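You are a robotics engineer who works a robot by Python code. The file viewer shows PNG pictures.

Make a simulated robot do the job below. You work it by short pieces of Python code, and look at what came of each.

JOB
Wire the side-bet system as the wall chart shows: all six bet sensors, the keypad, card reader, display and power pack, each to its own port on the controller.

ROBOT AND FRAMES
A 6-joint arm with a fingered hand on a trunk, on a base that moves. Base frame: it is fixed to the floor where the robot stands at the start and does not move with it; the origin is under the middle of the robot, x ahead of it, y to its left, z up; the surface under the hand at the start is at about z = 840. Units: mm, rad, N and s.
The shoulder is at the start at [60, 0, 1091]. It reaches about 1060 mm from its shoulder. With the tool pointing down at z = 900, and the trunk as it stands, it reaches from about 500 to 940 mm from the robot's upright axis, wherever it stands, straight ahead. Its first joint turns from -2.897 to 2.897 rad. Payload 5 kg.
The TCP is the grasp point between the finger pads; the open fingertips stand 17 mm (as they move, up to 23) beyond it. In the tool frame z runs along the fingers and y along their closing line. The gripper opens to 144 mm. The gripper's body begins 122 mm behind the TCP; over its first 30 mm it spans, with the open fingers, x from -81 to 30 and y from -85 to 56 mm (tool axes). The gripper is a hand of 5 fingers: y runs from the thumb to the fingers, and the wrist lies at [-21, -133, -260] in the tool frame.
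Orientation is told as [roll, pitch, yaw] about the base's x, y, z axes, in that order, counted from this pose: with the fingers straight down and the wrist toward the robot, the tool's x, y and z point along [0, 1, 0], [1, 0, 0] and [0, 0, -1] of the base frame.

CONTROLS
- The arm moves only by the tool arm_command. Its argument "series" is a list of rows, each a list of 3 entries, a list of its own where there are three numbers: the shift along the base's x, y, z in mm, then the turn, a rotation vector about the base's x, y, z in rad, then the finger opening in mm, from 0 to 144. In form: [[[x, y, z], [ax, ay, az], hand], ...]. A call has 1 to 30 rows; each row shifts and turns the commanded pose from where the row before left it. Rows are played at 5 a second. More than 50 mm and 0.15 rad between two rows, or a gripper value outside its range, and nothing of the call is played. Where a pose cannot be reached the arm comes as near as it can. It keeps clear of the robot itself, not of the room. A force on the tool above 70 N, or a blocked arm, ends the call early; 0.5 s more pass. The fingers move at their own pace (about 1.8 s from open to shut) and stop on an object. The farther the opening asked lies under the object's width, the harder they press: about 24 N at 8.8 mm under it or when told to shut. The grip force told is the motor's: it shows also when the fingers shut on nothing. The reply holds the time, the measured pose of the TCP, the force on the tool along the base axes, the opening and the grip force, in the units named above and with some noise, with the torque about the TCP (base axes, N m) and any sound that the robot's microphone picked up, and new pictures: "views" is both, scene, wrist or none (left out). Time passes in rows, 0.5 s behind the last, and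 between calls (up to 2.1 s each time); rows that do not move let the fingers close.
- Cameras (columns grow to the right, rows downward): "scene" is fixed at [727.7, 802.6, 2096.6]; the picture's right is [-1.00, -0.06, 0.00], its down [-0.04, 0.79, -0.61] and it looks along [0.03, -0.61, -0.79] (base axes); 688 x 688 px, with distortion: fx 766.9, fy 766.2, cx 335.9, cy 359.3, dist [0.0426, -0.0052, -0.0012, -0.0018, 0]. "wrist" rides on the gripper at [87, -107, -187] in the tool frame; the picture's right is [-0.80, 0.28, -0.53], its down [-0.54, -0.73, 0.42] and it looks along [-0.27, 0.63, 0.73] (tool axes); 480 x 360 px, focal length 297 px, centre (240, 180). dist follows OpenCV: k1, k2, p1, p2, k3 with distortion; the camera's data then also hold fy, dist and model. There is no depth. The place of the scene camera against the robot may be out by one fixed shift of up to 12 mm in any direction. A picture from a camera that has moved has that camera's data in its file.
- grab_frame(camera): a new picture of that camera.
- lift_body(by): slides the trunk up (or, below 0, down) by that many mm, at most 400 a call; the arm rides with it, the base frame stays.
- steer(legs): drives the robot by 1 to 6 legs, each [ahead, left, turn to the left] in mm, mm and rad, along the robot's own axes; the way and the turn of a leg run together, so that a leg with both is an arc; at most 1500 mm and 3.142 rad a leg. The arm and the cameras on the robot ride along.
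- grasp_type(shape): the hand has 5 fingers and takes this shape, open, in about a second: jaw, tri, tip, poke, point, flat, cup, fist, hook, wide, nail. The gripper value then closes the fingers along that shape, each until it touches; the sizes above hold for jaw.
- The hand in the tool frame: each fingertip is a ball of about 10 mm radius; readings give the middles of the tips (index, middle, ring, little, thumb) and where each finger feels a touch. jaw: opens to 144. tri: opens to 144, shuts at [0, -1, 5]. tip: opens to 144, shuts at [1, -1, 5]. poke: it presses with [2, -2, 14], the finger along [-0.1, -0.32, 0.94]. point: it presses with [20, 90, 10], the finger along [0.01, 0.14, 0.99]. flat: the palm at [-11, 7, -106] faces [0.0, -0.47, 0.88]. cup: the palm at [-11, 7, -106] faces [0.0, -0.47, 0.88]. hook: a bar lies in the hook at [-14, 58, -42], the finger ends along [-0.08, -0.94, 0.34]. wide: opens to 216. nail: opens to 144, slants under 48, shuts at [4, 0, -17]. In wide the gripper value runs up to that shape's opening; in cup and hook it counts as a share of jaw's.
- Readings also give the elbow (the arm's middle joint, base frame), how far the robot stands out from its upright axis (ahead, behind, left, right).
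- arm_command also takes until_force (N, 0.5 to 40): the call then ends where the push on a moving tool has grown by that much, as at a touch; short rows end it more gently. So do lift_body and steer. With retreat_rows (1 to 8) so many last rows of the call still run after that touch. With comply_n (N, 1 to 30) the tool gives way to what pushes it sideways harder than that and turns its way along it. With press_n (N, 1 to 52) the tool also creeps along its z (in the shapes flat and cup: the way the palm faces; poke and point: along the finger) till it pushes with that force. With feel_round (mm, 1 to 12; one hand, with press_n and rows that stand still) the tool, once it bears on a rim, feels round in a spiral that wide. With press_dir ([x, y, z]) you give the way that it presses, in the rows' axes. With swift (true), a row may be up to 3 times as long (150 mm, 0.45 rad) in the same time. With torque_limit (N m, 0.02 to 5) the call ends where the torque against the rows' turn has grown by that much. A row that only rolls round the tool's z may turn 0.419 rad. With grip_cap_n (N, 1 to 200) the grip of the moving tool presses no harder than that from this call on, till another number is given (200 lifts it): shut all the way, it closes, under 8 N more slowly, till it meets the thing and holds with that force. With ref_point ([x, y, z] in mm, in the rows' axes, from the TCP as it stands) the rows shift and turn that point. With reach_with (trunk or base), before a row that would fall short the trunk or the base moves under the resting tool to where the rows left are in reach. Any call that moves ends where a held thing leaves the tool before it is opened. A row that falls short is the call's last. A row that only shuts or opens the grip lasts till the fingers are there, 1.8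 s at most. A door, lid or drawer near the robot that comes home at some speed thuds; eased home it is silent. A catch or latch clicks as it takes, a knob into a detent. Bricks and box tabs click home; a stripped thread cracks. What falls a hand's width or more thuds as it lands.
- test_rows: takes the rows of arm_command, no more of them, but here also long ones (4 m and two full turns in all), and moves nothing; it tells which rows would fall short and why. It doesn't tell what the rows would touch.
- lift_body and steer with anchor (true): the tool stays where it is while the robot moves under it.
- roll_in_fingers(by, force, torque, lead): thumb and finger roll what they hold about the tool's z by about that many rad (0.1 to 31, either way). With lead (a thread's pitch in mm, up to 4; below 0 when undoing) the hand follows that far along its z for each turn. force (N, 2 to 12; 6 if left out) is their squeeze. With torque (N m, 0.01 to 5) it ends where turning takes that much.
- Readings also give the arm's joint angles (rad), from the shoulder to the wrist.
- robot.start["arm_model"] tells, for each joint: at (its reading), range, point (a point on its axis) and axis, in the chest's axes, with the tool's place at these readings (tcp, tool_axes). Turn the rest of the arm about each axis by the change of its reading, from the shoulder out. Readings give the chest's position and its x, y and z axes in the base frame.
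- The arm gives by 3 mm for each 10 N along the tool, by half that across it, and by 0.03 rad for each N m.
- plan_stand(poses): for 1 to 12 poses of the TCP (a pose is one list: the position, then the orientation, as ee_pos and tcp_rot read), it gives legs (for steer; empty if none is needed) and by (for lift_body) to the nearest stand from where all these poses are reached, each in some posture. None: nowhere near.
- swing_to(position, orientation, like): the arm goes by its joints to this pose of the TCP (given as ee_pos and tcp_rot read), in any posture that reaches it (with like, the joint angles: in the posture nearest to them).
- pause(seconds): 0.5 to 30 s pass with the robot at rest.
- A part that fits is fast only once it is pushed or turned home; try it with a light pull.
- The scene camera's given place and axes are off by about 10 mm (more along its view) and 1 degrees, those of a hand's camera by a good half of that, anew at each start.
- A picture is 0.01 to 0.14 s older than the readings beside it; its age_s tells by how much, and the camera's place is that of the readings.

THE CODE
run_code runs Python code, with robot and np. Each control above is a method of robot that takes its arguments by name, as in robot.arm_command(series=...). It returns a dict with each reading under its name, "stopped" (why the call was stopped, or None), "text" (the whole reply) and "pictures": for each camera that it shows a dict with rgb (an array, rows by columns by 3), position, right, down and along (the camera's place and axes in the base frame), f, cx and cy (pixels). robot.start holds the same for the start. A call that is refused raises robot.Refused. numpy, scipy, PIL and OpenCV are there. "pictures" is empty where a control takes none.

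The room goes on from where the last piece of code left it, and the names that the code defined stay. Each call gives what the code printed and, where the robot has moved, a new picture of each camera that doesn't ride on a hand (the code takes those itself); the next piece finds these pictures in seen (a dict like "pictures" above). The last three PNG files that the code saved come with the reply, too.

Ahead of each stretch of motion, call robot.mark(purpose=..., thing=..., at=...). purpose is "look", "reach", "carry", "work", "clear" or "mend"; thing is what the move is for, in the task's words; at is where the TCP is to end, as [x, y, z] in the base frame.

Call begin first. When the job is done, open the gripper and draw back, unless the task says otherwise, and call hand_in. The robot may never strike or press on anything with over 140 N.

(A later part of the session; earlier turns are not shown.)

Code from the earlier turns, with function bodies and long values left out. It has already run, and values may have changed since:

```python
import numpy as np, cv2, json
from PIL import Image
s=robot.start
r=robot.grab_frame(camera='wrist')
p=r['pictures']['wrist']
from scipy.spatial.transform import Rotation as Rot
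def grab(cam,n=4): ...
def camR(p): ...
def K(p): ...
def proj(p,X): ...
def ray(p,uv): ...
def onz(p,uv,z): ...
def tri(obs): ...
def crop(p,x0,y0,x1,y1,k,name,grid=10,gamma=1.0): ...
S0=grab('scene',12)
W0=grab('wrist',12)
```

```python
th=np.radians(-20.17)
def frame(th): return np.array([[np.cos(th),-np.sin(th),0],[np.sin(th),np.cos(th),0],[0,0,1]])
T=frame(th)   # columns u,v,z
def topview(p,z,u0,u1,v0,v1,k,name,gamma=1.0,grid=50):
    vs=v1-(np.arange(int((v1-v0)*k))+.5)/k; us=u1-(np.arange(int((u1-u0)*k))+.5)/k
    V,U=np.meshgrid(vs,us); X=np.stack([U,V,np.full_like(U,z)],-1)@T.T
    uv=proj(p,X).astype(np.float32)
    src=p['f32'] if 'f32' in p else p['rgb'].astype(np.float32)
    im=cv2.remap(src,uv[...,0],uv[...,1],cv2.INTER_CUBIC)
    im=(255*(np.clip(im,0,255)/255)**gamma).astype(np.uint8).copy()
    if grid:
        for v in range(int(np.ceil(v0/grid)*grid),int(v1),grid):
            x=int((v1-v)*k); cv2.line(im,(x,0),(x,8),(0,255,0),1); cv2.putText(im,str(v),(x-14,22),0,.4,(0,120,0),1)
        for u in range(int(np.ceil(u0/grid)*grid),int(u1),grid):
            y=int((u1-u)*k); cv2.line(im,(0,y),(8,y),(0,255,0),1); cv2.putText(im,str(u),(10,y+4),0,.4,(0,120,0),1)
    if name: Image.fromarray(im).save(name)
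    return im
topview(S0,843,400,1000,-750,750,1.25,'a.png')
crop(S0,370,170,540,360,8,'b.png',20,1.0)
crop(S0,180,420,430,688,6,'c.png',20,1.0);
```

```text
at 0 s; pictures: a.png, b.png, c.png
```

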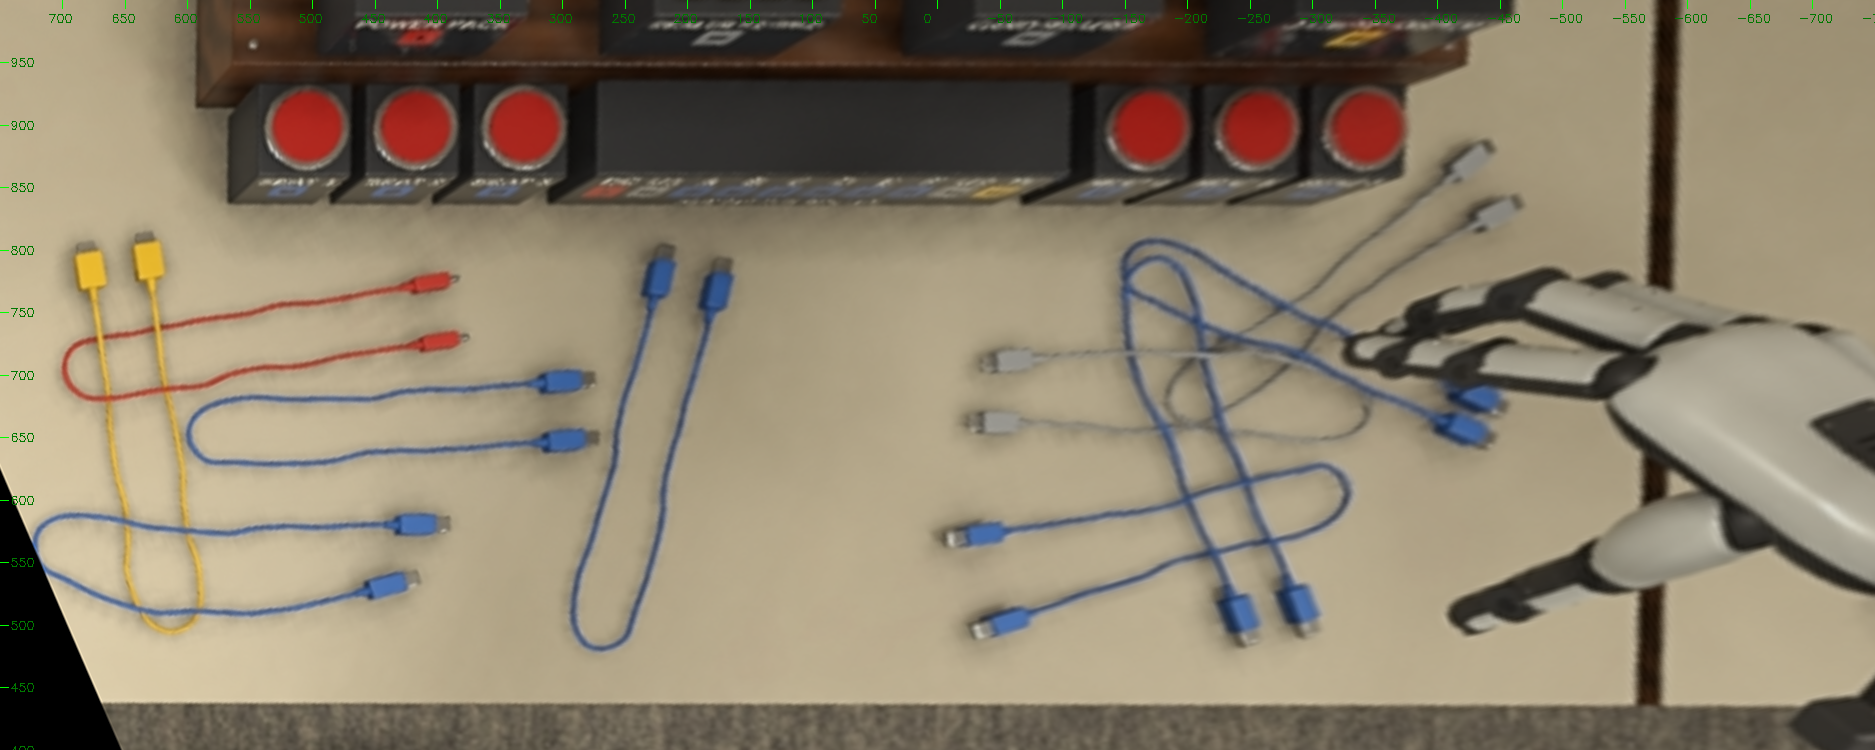

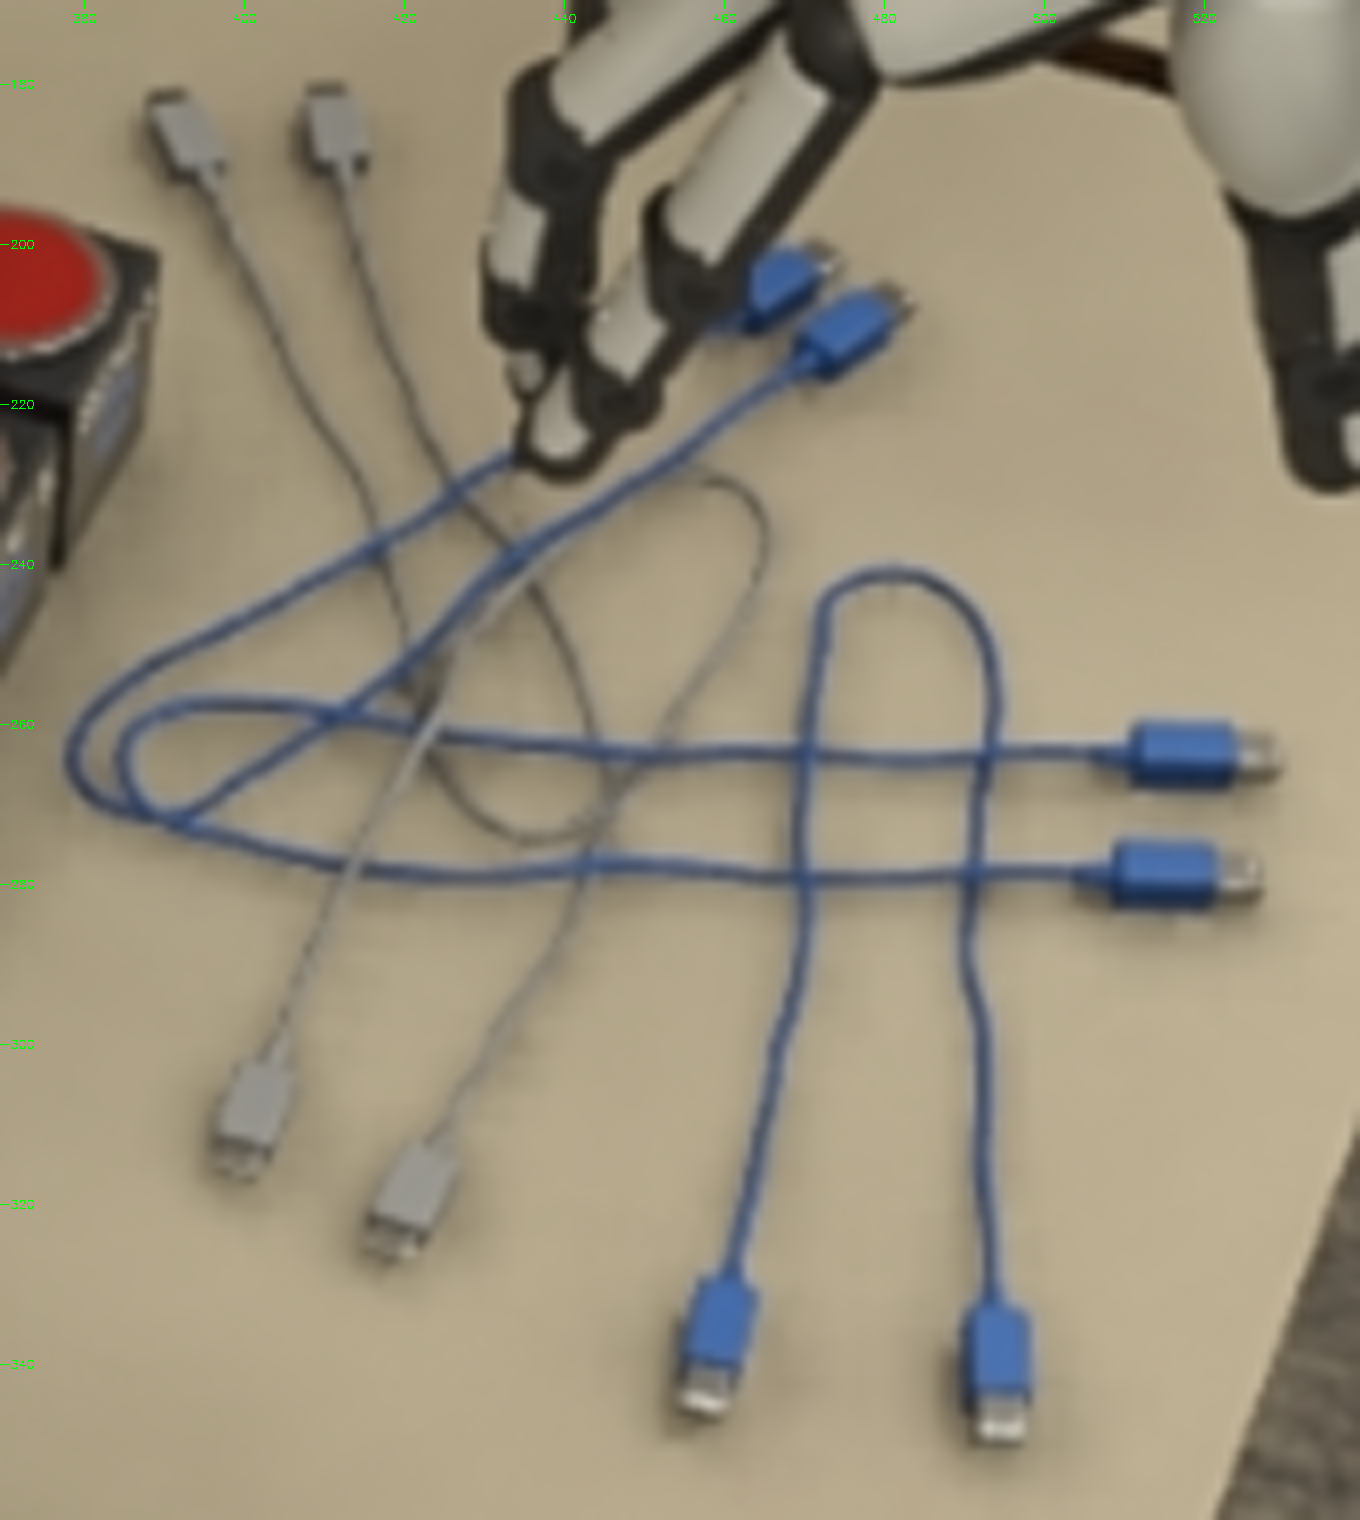

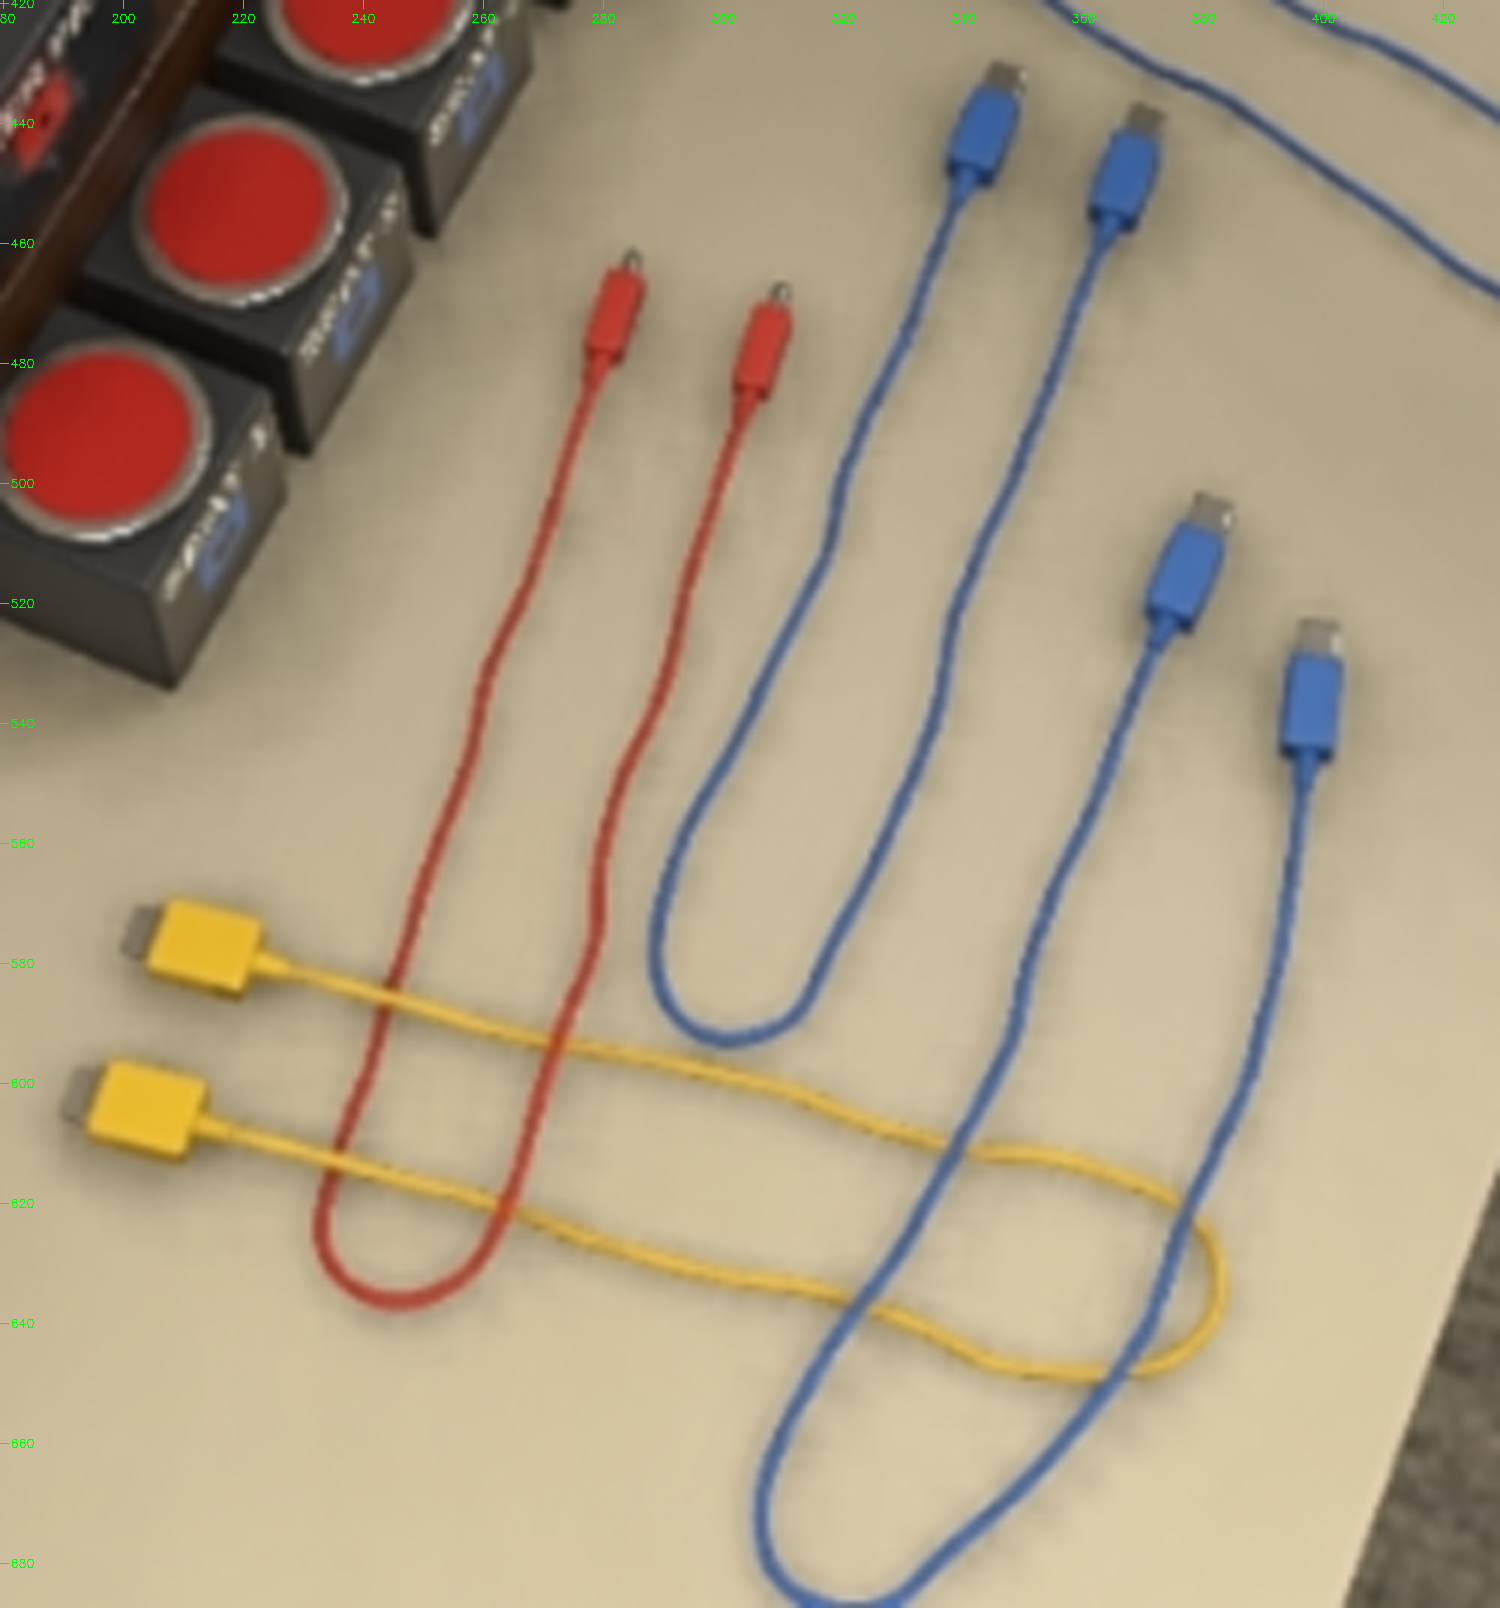

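```python
AM=robot.start['arm_model']
AP=np.array(AM['point']);AA=np.array(AM['axis']);AT=np.array(AM['at']);AR=np.array(AM['range'])
JI=[0,1,3,4,5,6]
R0=np.array([[0,1,0],[1,0,0],[0,0,-1.]]).T
def rv(v): return Rot.from_rotvec(v).as_matrix()
def fk(q,full=False):
    R=np.eye(3);t=np.zeros(3);pts=[];axs=[]
    for j in JI:
        a=AA[j]/np.linalg.norm(AA[j]); pts.append(R@AP[j]+t); axs.append(R@a)
        Rj=rv(a*(q[j]-AT[j])); t=t+R@(AP[j]-Rj@AP[j]); R=R@Rj
    p=R@np.array(AM['tcp'])+t; Rt=R@np.array(AM['tool_axes']).T
    return (p,Rt,np.array(pts),np.array(axs)) if full else (p,Rt)
def ik(p,R,q0,it=60):
    q=np.array(q0,float)
    for i in range(it):
        pp,RR,pts,axs=fk(q,True)
        e=np.r_[(p-pp)/300,Rot.from_matrix(R@RR.T).as_rotvec()]
        if np.linalg.norm(e)<1e-4: break
        J=np.r_[np.cross(axs,pp-pts).T/300,axs.T]
        d=J.T@np.linalg.solve(J@J.T+1e-3*np.eye(6),e); d*=min(1,.3/np.abs(d).max())
        q[JI]+=d; q=np.clip(q,AR[:,0],AR[:,1])
    return q,np.linalg.norm(e),np.linalg.svd(J if i else np.eye(6))[1][-1]
def Rz(a): return rv([0,0,a])
def Rrpy(e): return Rot.from_euler('xyz',e).as_matrix()@R0
def rpy(R): return Rot.from_matrix(R@R0.T).as_euler('xyz')
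chest=np.array([0.3,-.7,1090.6])
# yaw sweep (table frame), tool down
for (u,v) in [(780,200),(815,100),(815,500),(815,-300),(600,0),(650,300),(500,-250)]:
    print('u,v',u,v)
    for sg in (1,-1):
        q=AT.copy(); p=T@np.array([u,v,850.])-chest; out=[]
        for y in np.arange(0,241,15)*sg:
            q,e,sv=ik(p,Rz(th+np.radians(y))@R0,q)
            if y%45==0: out.append((int(y),np.round(q[JI],1).tolist(),round(e,2)))
        for o in out: print('   ',o)
```

```text
u,v 780 200
    (0, [0.1, 0.7, 1.5, -0.6, 0.4, 0.6], np.float64(0.0))
    (45, [0.2, 0.8, 1.3, 0.6, 0.7, -1.4], np.float64(0.0))
    (90, [0.3, 1.2, 0.7, 0.2, 1.6, -2.2], np.float64(0.0))
    (135, [0.2, 1.5, 0.1, -0.3, 2.4, -3.0], np.float64(0.2))
    (180, [0.1, 1.5, 0.1, -0.7, 2.6, -3.0], np.float64(0.9))
    (225, [-0.0, 1.4, 0.3, -1.2, 2.6, -3.0], np.float64(1.79))
    (0, [0.1, 0.7, 1.5, -0.6, 0.4, 0.6], np.float64(0.0))
    (-45, [-0.0, 0.9, 1.2, -1.1, 1.1, 1.3], np.float64(0.0))
    (-90, [-0.1, 1.4, 0.2, -1.4, 2.2, 1.2], np.float64(0.0))
    (-135, [0.0, 1.5, 0.1, -1.2, 2.6, 1.7], np.float64(0.28))
    (-180, [0.1, 1.5, 0.1, -0.7, 2.6, 2.5], np.float64(0.35))
    (-225, [0.2, 1.5, 0.1, -0.3, 2.3, 3.0], np.float64(0.38))
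u,v 815 100
    (0, [0.3, 0.8, 1.4, -0.3, 0.4, 0.2], np.float64(0.0))
    (45, [0.4, 0.9, 1.2, 0.5, 0.8, -1.5], np.float64(0.0))
    (90, [0.4, 1.5, 0.1, 0.0, 1.9, -2.3], np.float64(0.05))
    (135, [0.4, 1.5, 0.1, -0.4, 2.4, -3.0], np.float64(0.32))
    (180, [0.3, 1.5, 0.1, -0.7, 2.6, -3.0], np.float64(1.04))
    (225, [0.1, 1.4, 0.3, -1.3, 2.6, -3.0], np.float64(1.84))
    (0, [0.3, 0.8, 1.4, -0.3, 0.4, 0.2], np.float64(0.0))
    (-45, [0.1, 0.9, 1.2, -1.0, 1.0, 1.3], np.float64(0.0))
    (-90, [0.1, 1.4, 0.2, -1.3, 2.1, 1.2], np.float64(0.0))
    (-135, [0.1, 1.4, 0.3, -1.1, 2.3, 1.8], np.float64(0.31))
    (-180, [0.2, 1.4, 0.3, -0.6, 2.3, 2.6], np.float64(0.42))
    (-225, [0.4, 1.4, 0.3, -0.3, 2.2, 3.0], np.float64(0.3))
u,v 815 500
    (0, [-0.3, 1.3, 0.4, -0.7, 1.1, 0.5], np.float64(0.03))
    (45, [-0.1, 1.5, 0.1, -0.1, 1.1, -0.6], np.float64(0.02))
    (90, [-0.1, 1.5, 0.1, 0.2, 1.5, -1.6], np.float64(0.26))
    (135, [-0.1, 1.5, 0.1, -0.0, 2.0, -2.5], np.float64(0.54))
    (180, [-0.1, 1.5, 0.1, -0.3, 2.3, -3.0], np.float64(0.82))
    (225, [-0.2, 1.5, 0.1, -0.6, 2.5, -3.0], np.float64(1.45))
    (0, [-0.3, 1.3, 0.4, -0.7, 1.1, 0.5], np.float64(0.03))
    (-45, [-0.4, 1.3, 0.4, -1.1, 1.6, 1.1], np.float64(0.27))
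    (-90, [-0.3, 1.3, 0.4, -1.0, 2.0, 1.7], np.float64(0.56))
    (-135, [-0.3, 1.3, 0.4, -0.6, 2.1, 2.5], np.float64(0.75))
    (-180, [-0.2, 1.3, 0.4, -0.3, 2.1, 3.0], np.float64(0.68))
    (-225, [-0.1, 1.3, 0.4, -0.0, 1.8, 3.0], np.float64(0.87))
u,v 815 -300
    (0, [0.9, 1.0, 1.0, 0.3, 0.7, -1.0], np.float64(0.0))
    (45, [0.9, 1.5, 0.0, 0.1, 1.7, -1.9], np.float64(0.11))
    (90, [0.9, 1.5, 0.0, -0.2, 2.2, -2.7], np.float64(0.38))
    (135, [0.8, 1.5, 0.0, -0.5, 2.5, -3.0], np.float64(0.85))
    (180, [0.7, 1.5, 0.0, -0.7, 2.7, -3.0], np.float64(1.55))
    (225, [0.5, 1.4, 0.2, -1.3, 2.3, -3.0], np.float64(2.01))
    (0, [0.9, 1.0, 1.0, 0.3, 0.7, -1.0], np.float64(0.0))
    (-45, [0.7, 1.0, 1.1, -0.7, 0.6, 0.6], np.float64(0.0))
    (-90, [0.6, 1.3, 0.5, -1.1, 1.5, 1.1], np.float64(0.0))
    (-135, [0.6, 1.3, 0.5, -1.1, 1.9, 1.5], np.float64(0.26))
    (-180, [0.7, 1.3, 0.5, -0.8, 2.1, 2.2], np.float64(0.47))
    (-225, [0.8, 1.3, 0.5, -0.4, 2.1, 2.9], np.float64(0.49))
u,v 600 0
    (0, [0.5, 0.3, 2.2, 1.8, 0.1, -1.9], np.float64(0.0))
    (45, [0.6, 0.4, 2.0, 0.9, 0.8, -2.1], np.float64(0.0))
    (90, [0.6, 0.7, 1.6, 0.3, 1.4, -2.6], np.float64(0.0))
    (135, [0.5, 0.8, 1.3, -0.2, 1.9, -3.0], np.float64(0.22))
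    (180, [0.3, 0.9, 1.2, -0.7, 2.1, -3.0], np.float64(0.84))
    (225, [0.2, 0.7, 1.6, -0.9, 1.8, -3.0], np.float64(1.18))
    (0, [0.5, 0.3, 2.2, 1.8, 0.1, -1.9], np.float64(0.0))
    (-45, [0.2, 0.3, 2.1, 2.1, -0.6, -1.1], np.float64(0.0))
    (-90, [0.1, 0.5, 1.8, 2.8, -1.3, -0.6], np.float64(0.0))
    (-135, [0.2, 0.8, 1.3, 2.9, -1.9, 0.1], np.float64(0.78))
    (-180, [0.1, 0.7, 1.1, 2.9, -2.4, 1.1], np.float64(1.78))
    (-225, [0.0, 0.7, 0.8, 2.9, -2.9, 2.6], np.float64(2.88))
u,v 650 300
    (0, [-0.2, 0.5, 1.8, -1.1, 0.4, 1.3], np.float64(0.0))
    (45, [0.0, 0.6, 1.8, 0.8, 0.4, -1.4], np.float64(0.0))
    (90, [0.1, 0.8, 1.4, 0.5, 1.1, -2.1], np.float64(0.0))
    (135, [0.1, 1.1, 0.8, -0.1, 1.9, -2.8], np.float64(0.0))
    (180, [-0.1, 1.4, 0.3, -1.0, 2.8, -3.0], np.float64(0.93))
    (225, [-0.2, 1.2, 0.6, -1.2, 2.6, -3.0], np.float64(1.42))
    (0, [-0.2, 0.5, 1.8, -1.1, 0.4, 1.3], np.float64(0.0))
    (-45, [-0.3, 0.7, 1.5, -1.1, 1.1, 1.6], np.float64(0.0))
    (-90, [-0.3, 1.0, 1.0, -1.1, 1.9, 1.7], np.float64(0.0))
    (-135, [-0.2, 1.4, 0.2, -1.7, 2.9, 1.3], np.float64(0.18))
    (-180, [-0.6, 2.1, 0.0, -2.6, 2.9, -3.0], np.float64(2.12))
    (-225, [-0.4, 2.1, 0.0, -2.4, 2.9, -3.0], np.float64(2.03))
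u,v 500 -250
    (0, [1.1, 0.3, 2.2, 1.1, 0.5, -2.0], np.float64(0.0))
    (45, [1.2, 0.5, 1.8, 0.5, 1.1, -2.4], np.float64(0.0))
    (90, [1.1, 0.7, 1.5, -0.0, 1.7, -3.0], np.float64(0.0))
    (135, [0.9, 0.8, 1.3, -0.5, 2.0, -3.0], np.float64(0.61))
    (180, [0.7, 0.7, 1.5, -0.8, 1.9, -3.0], np.float64(1.04))
    (225, [0.6, 0.5, 1.9, -1.0, 1.4, -3.0], np.float64(1.27))
    (0, [1.1, 0.3, 2.2, 1.1, 0.5, -2.0], np.float64(0.0))
    (-45, [0.9, 0.2, 2.3, 1.5, -0.2, -1.1], np.float64(0.0))
    (-90, [0.7, 0.4, 2.1, 2.3, -0.9, -0.8], np.float64(0.0))
    (-135, [0.6, 0.6, 1.8, 2.9, -1.4, -0.3], np.float64(0.11))
    (-180, [0.6, 0.8, 1.3, 2.9, -2.2, 0.5], np.float64(1.2))
    (-225, [0.7, 0.7, 1.1, 2.9, -2.4, 1.3], np.float64(1.94))
at 0 s; pictures: none, as the robot has not moved
```

```python
robot.mark(purpose="reach",thing="blue lead's plug",at=[795,-45,900])
r=robot.grasp_type(shape='nail'); print(r['text'])
W1=grab('wrist',4); S1=grab('scene',4)
crop(W1,0,0,480,360,3,'a.png',20); crop(S1,400,60,660,280,5,'b.png',20);
```

```text
time: 0.9
ee_pos: [499.5, -200.9, 1170.7]
tcp_rot: [0.0, 0.001, 0.0]
wrist_force: [0.2, 0.8, 0.3]
torque: [-0.03, -0.01, 0.02]
gripper_width: 139.8
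grip_force: 0.0
shape: nail
fingertips: [[1.3, 75.4, 5.9], [-13.5, -5.0, -60.7], [-36.4, -9.7, -75.4], [-52.3, -12.7, -79.5], [-0.5, -82.8, 3.4]]
joint angles: [0.625, -0.208, 0.0, 1.906, 0.15, 1.105, -1.096]
elbow: [31.4, 20.9, 1443.0]
trunk travel left (down, up): [-500.0, 90.0]
robot x, y, heading: [-1.5, -1.8, -0.0]
stands out: [589.0, 319.0, 319.0, 319.0]
chest position: [0.3, -0.7, 1090.6]
chest axes: [[1.0, 0.0, -0.0003], [0.0, 1.0, 0.0], [0.0003, 0.0, 1.0]]
at 1 s; pictures: scene, a.png, b.png
```

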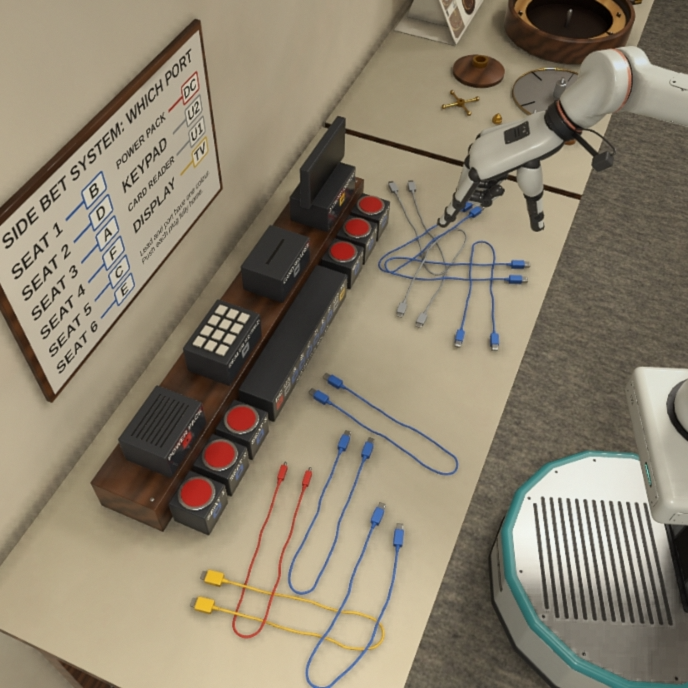

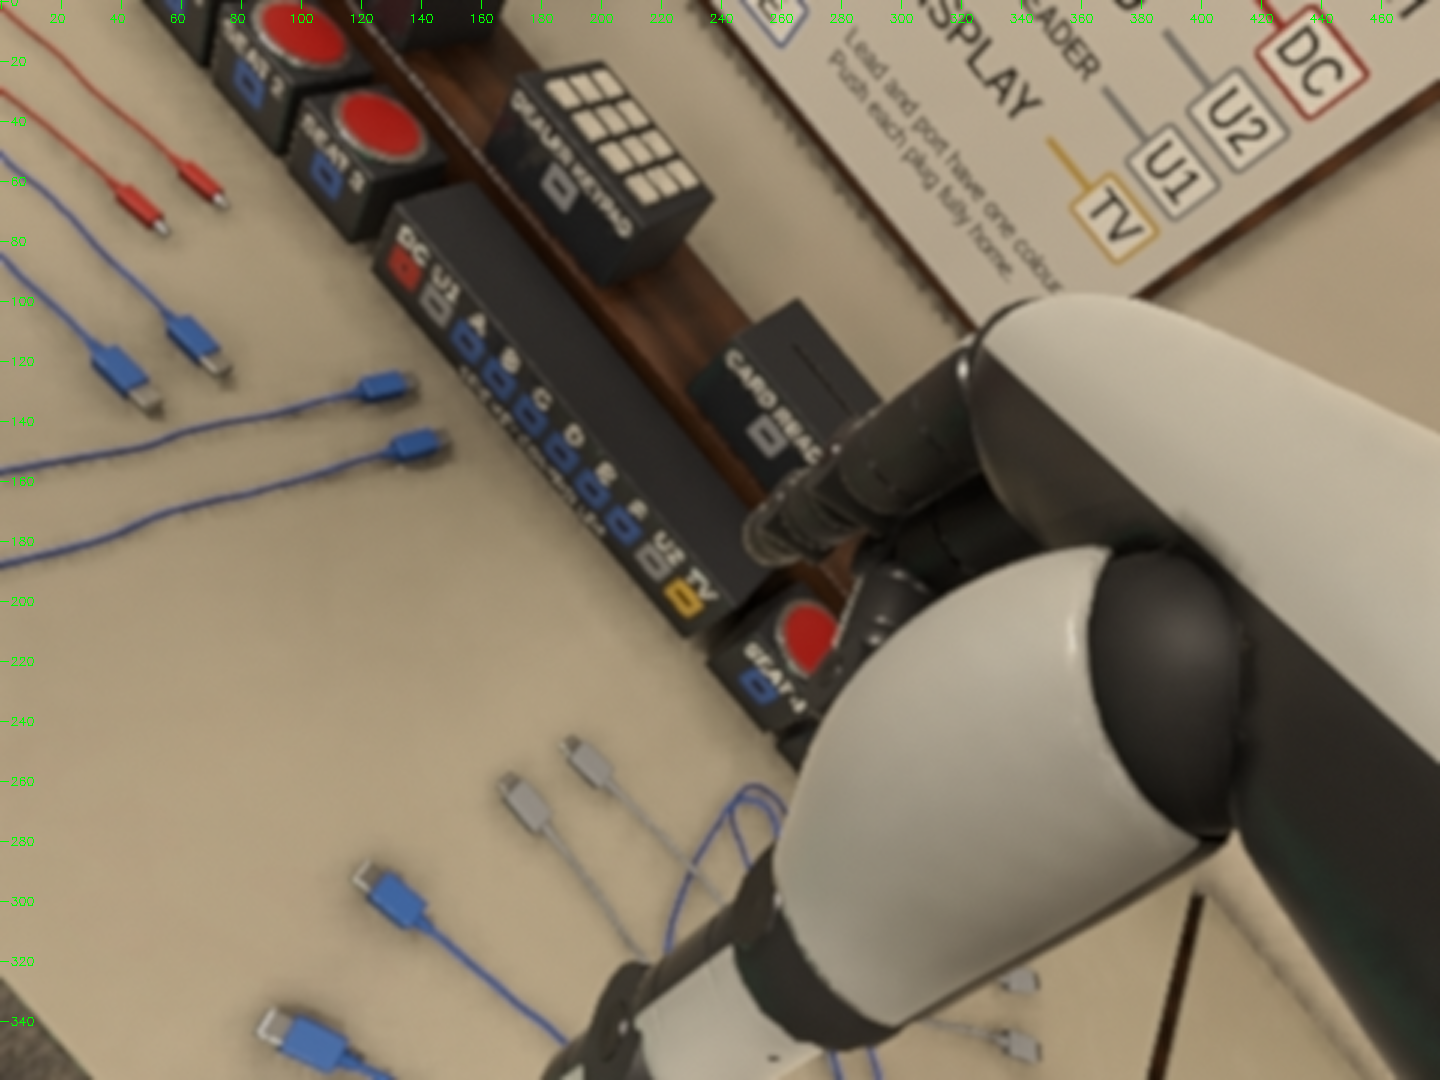

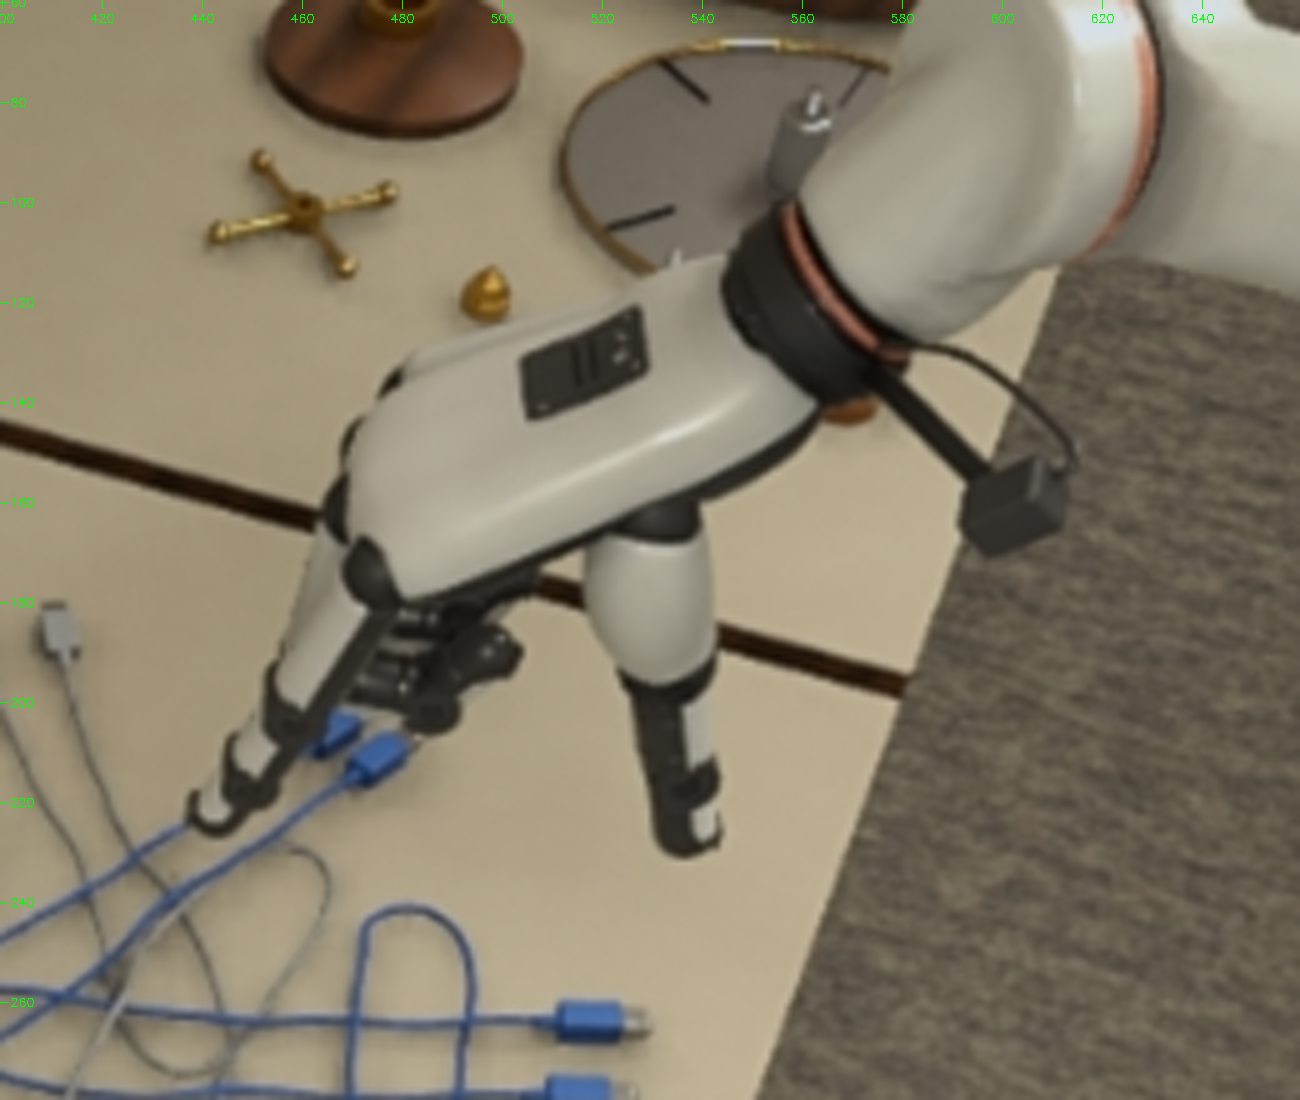

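```python
from scipy.optimize import least_squares
names=['DC','U1','A','B','C','D','E','F','U2','TV']
def cb(x,y): return np.array([40+x/5-.5,y/5-.5])
def ca(x,y): return np.array([160+x/4-.5,160+y/4-.5])
obsW={'DC':cb(475,447),'U1':cb(527,510),'A':cb(580,570),'B':cb(632,632),'C':cb(685,693),'D':cb(736,754),'E':cb(788,814),'F':cb(839,875),'U2':cb(889,935),'TV':cb(941,996),'S2':cb(217,140),'S3':cb(347,290),'S4':cb(1065,1143),'KP':cb(733,310),'CR':cb(1077,722),'b2':cb(310,55),'b3':cb(437,205),'b4':cb(1160,1067)}
obsS={'DC':ca(479,970),'U1':ca(510,917),'A':ca(539,865),'TV':ca(728,538),'U2':ca(703,582),'F':ca(678,626),'S1':ca(228,1403),'S2':ca(317,1247),'S3':ca(401,1104),'S4':ca(788,432),'S5':ca(844,336),'S6':ca(898,243),'PP':ca(107,1121),'KP':ca(341,763),'CR':ca(547,443),'DP':ca(728,158),'b1':ca(144,1329),'b2':ca(238,1177),'b3':ca(326,1035),'b4':ca(731,366),'b5':ca(788,270),'b6':ca(842,179)}
tabpts=[((1003,775),(590,762)),((1052,800),(525,803)),((1148,843),(398,897)),((1237,850),(315,1040)),((838,953),(418,445)),((803,993),(385,386)),((860,1105),(195,340)),((918,1122),(122,372)),((706,1182),(203,180)),((768,1195),(140,205))]
def model(g):
    th,uf,vc,pitch,zp,zs,s0,sp,uu,zu,vpp,vkp,vcr,vdp,ub,zb=g
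    P={n:[uf,vc+(4.5-i)*pitch,zp] for i,n in enumerate(names)}
    for i in range(3):
        P['S%d'%(3-i)]=[uf,vc+s0+i*sp,zs]; P['S%d'%(4+i)]=[uf,vc-s0-i*sp,zs]
        P['b%d'%(3-i)]=[uf+ub,vc+s0+i*sp,zb]; P['b%d'%(4+i)]=[uf+ub,vc-s0-i*sp,zb]
    for n,v in zip(['PP','KP','CR','DP'],[vpp,vkp,vcr,vdp]): P[n]=[uu,v,zu]
    Tm=frame(th); return {k:Tm@np.array(v) for k,v in P.items()}
def adj(p,d):
    q=dict(p); R=rv(d[3:6]); q['position']=p['position']+d[:3]
    Rc=camR(p)
    q['right'],q['down'],q['along']=R@Rc[0],R@Rc[1],R@Rc[2]; return q
g0=np.array([th,838,121,35.5,868,868,240,85,925,940,470,240,0,-245,35,900])
def res(x):
    P=model(x[:16]); s=adj(S0,x[16:22]); w=adj(W0,x[22:28]); o=[]
    for k,uv in obsS.items(): o+=list((proj(s,P[k])-uv)/.5)
    for k,uv in obsW.items(): o+=list((proj(w,P[k])-uv)/.5)
    for i,(a,b) in enumerate(tabpts):
        X=np.r_[x[28+2*i:30+2*i],847]
        o+=list((proj(s,X)-(np.array(a)/2.5-.5))/.8)+list((proj(w,X)-(np.array(b)/3-.5))/.8)
    o+=list(x[16:19]/10)+list(x[19:22]/.012)+list(x[22:25]/4)+list(x[25:28]/.007)
    return np.array(o)
x0=np.r_[g0,np.zeros(12),np.array([onz(S0,np.array(a)/2.5-.5,847)[0,:2] for a,b in tabpts]).ravel()]
sol=least_squares(res,x0,x_scale='jac'); x=sol.x
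print(np.degrees(x[0]),x[1:16],x[16:22],x[22:28],np.sqrt(np.mean(sol.fun**2)))
print(np.sqrt(np.diag(np.linalg.inv(sol.jac.T@sol.jac)))[:28])
print(sol.fun[:80])
G=x[:16].copy(); dS=x[16:22].copy(); th=G[0]; T=frame(th)
Sa=adj(S0,dS)
print(onz(Sa,np.array([[1015,1715],[1452,497]])/2.5-.5,840)@T)
for n,uv in [('scr top front',(848/2.5,293/2.5)),('scr2',(752/2.5,425/2.5))]: pass
topview(adj(S1,dS),847,400,1000,-750,750,1.25,'a.png');
```

```text
-20.53170175227783 [ 805.829  147.834   33.33   874.425  875.722  232.294   80.926  886.195  960.762  481.516  270.189   48.563 -184.334   35.228  912.893] [-1.045 -2.579 -7.337  0.008  0.014 -0.004] [ 0.167  0.413  3.675 -0.005 -0.005  0.001] 0.44478442245838345
[0.006 5.787 5.125 0.202 1.166 1.216 1.323 0.57  5.855 1.783 5.389 5.112 5.161 5.754 0.552 1.367 7.702 6.891 7.661 0.004 0.006 0.006 3.868 3.828 2.974 0.004
 0.006 0.006]
[ 0.107 -0.203 -0.121 -0.066  0.264  0.23   0.36   0.182  0.284 -0.055 -0.085  0.208  0.01  -1.179  0.008  0.223 -0.466  0.175  0.275  0.634  0.126  0.403
 -0.421  1.067  0.612  0.396 -0.187 -0.6   -0.761  0.13   0.107  0.069  0.328  0.855 -0.022  0.219 -0.541 -0.297 -0.33  -0.371  0.148 -0.355  0.65  -0.432
  0.297 -0.127  0.448 -0.575  0.126  0.09   0.131 -0.13  -0.337 -0.037 -0.077 -0.028 -0.289  0.295 -0.172  0.134  0.274  0.289 -0.151 -0.039  0.011 -0.825
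 -0.285  0.265  0.967 -0.122 -0.317 -0.231  0.295  0.309 -0.434 -0.27   0.546  1.241  0.186 -0.441]
[[ 409.369  669.309  840.   ]
 [ 412.238 -550.93   840.   ]]
at 1 s; pictures: a.png
```

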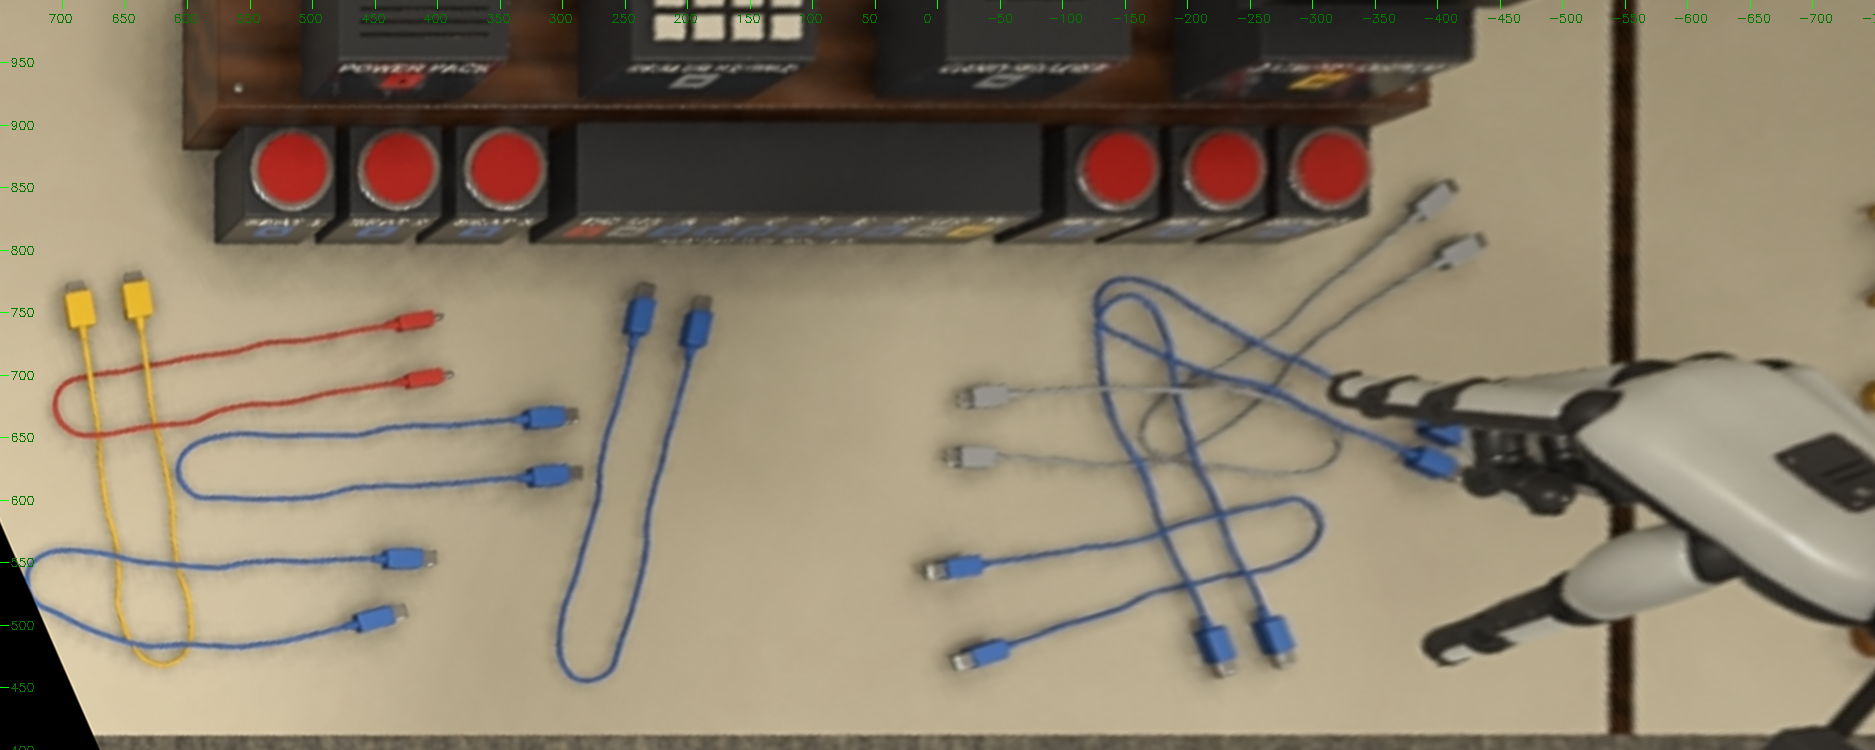

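```python
def Rplug(head,opt,tilt=0.):
    # plug heading (table frame, rad); opt 'A': tip along +x tool, 'B': tip along -x tool; tilt: hand leans toward the cable
    y=-np.pi/2 if opt=='A' else np.pi/2
    return Rz(th+head)@rv([0,-tilt,0])@Rz(y)@R0
def feas(uvz,R,bu,bv,bh,cz,qs=None):
    # base at table-frame (bu,bv), heading bh (base frame)
    p=Rz(-bh)@(T@np.array(uvz,float)-T@np.array([bu,bv,cz])); Rr=Rz(-bh)@R
    best=None
    for q0 in qs or [[0,.8,0,1.3,-1.1,1.6,1.4],[0,.8,0,1.3,.4,1.3,-2.1],[0,.6,0,1.7,0,.4,0]]:
        q,e,sv=ik(p,Rr,q0,40)
        if e<2e-3 and (best is None or sv>best[1]): best=(q,sv)
    return best
for tilt in (0,15):
  for opt in 'AB':
    for uvz in ([785,0,870],[865,0,955]):
        row=[]
        for dv in range(-500,501,100):
            b=feas([uvz[0],dv,uvz[2]],Rplug(0,opt,np.radians(tilt)),60,0,th,1090)
            row.append('  -  ' if b is None else '%5.2f'%b[0][3])
        print(tilt,opt,uvz,' '.join(row))
```

```text
0 A [785, 0, 870]  0.72  1.07  1.25  1.34  1.35  1.29  1.14  0.87   -     -     -  
0 A [865, 0, 955]   -     -    0.59  0.77  0.79  0.68   -     -     -     -     -  
0 B [785, 0, 870]   -     -     -    0.40  0.87  1.05  1.13  1.11  1.01  0.77   -  
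0 B [865, 0, 955]   -     -     -     -     -     -     -     -     -     -     -  
15 A [785, 0, 870]  1.15  1.40  1.55  1.63  1.64  1.59  1.46  1.24  0.90   -     -  
15 A [865, 0, 955]  0.48  0.93  1.13  1.23  1.24  1.17  1.01  0.69   -     -     -  
15 B [785, 0, 870]   -     -    0.56  1.03  1.27  1.41  1.47  1.46  1.37  1.20  0.92
15 B [865, 0, 955]   -     -     -     -    0.68  0.91  0.99  0.97  0.85  0.54   -
at 1 s; pictures: none, as the robot has not moved
```

```python
LOG=[]
def keep(r):
    global last
    last=r; LOG.append({k:v for k,v in r.items() if k!='pictures'}); return r
def brief(r):
    p=np.array(r['ee_pos'])@T; 
    print('t',r['time'],'uvz',np.round(p,1),'rot',r['tcp_rot'],'F(uvz)',np.round(np.array(r['wrist_force'])@T,1),'w',r['gripper_width'],'g',r['grip_force'],'stop',r['stopped'])
def drive(u,v,h,cur,**kw):
    x,y,h0=cur; d=Rz(-h0)@(T@np.array([u,v,0.])-np.array([x,y,0])); a=h-h0
    V=np.eye(2) if abs(a)<1e-6 else np.array([[np.sin(a)/a,-(1-np.cos(a))/a],[(1-np.cos(a))/a,np.sin(a)/a]])
    l=np.linalg.solve(V,d[:2]); return keep(robot.steer(legs=[[float(l[0]),float(l[1]),float(a)]],**kw))
VIEWS=[]
def wview(n=6,store=True):
    p=grab('wrist',n); p['read']={k:v for k,v in last.items() if k!='pictures'}
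    if store: VIEWS.append(p)
    return p
W0['read']={k:v for k,v in robot.start.items() if k!='pictures'}; VIEWS.append(W0)
r=drive(60,150,th,(-1.5,-1.8,0)); print(r['text'])
W=wview(); print({k:v for k,v in W.items() if k not in('rgb','f32','read')})
crop(W,0,0,480,360,3,'a.png',20);
```

```text
time: 2.4
ee_pos: [507.2, -240.5, 1171.0]
tcp_rot: [0.0, 0.0, -0.356]
wrist_force: [-0.2, 0.2, -0.3]
torque: [0.01, -0.02, 0.0]
gripper_width: 139.8
grip_force: 0.0
shape: nail
fingertips: [[1.3, 75.4, 5.9], [-13.7, -4.2, -67.4], [-35.0, -10.8, -78.9], [-52.0, -12.3, -86.8], [-0.5, -82.8, 3.4]]
joint angles: [0.625, -0.204, 0.0, 1.904, 0.15, 1.107, -1.098]
elbow: [143.8, 126.5, 1446.0]
trunk travel left (down, up): [-500.0, 90.0]
robot x, y, heading: [108.5, 121.4, -0.354]
stands out: [589.0, 319.0, 319.0, 319.0]
chest position: [108.6, 120.7, 1091.5]
chest axes: [[0.9375, -0.348, 0.0], [0.348, 0.9375, 0.0005], [-0.0001, -0.0005, 1.0]]
{'position': array([ 437.5, -121.9, 1358.1]), 'right': array([-0.01 , -0.846,  0.532]), 'down': array([-0.869, -0.256, -0.424]), 'along': array([ 0.496, -0.467, -0.732]), 'f': 297.2, 'cx': 240.0, 'cy': 180.0, 'age_s': 0.032}
at 2 s; pictures: scene, a.png
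```

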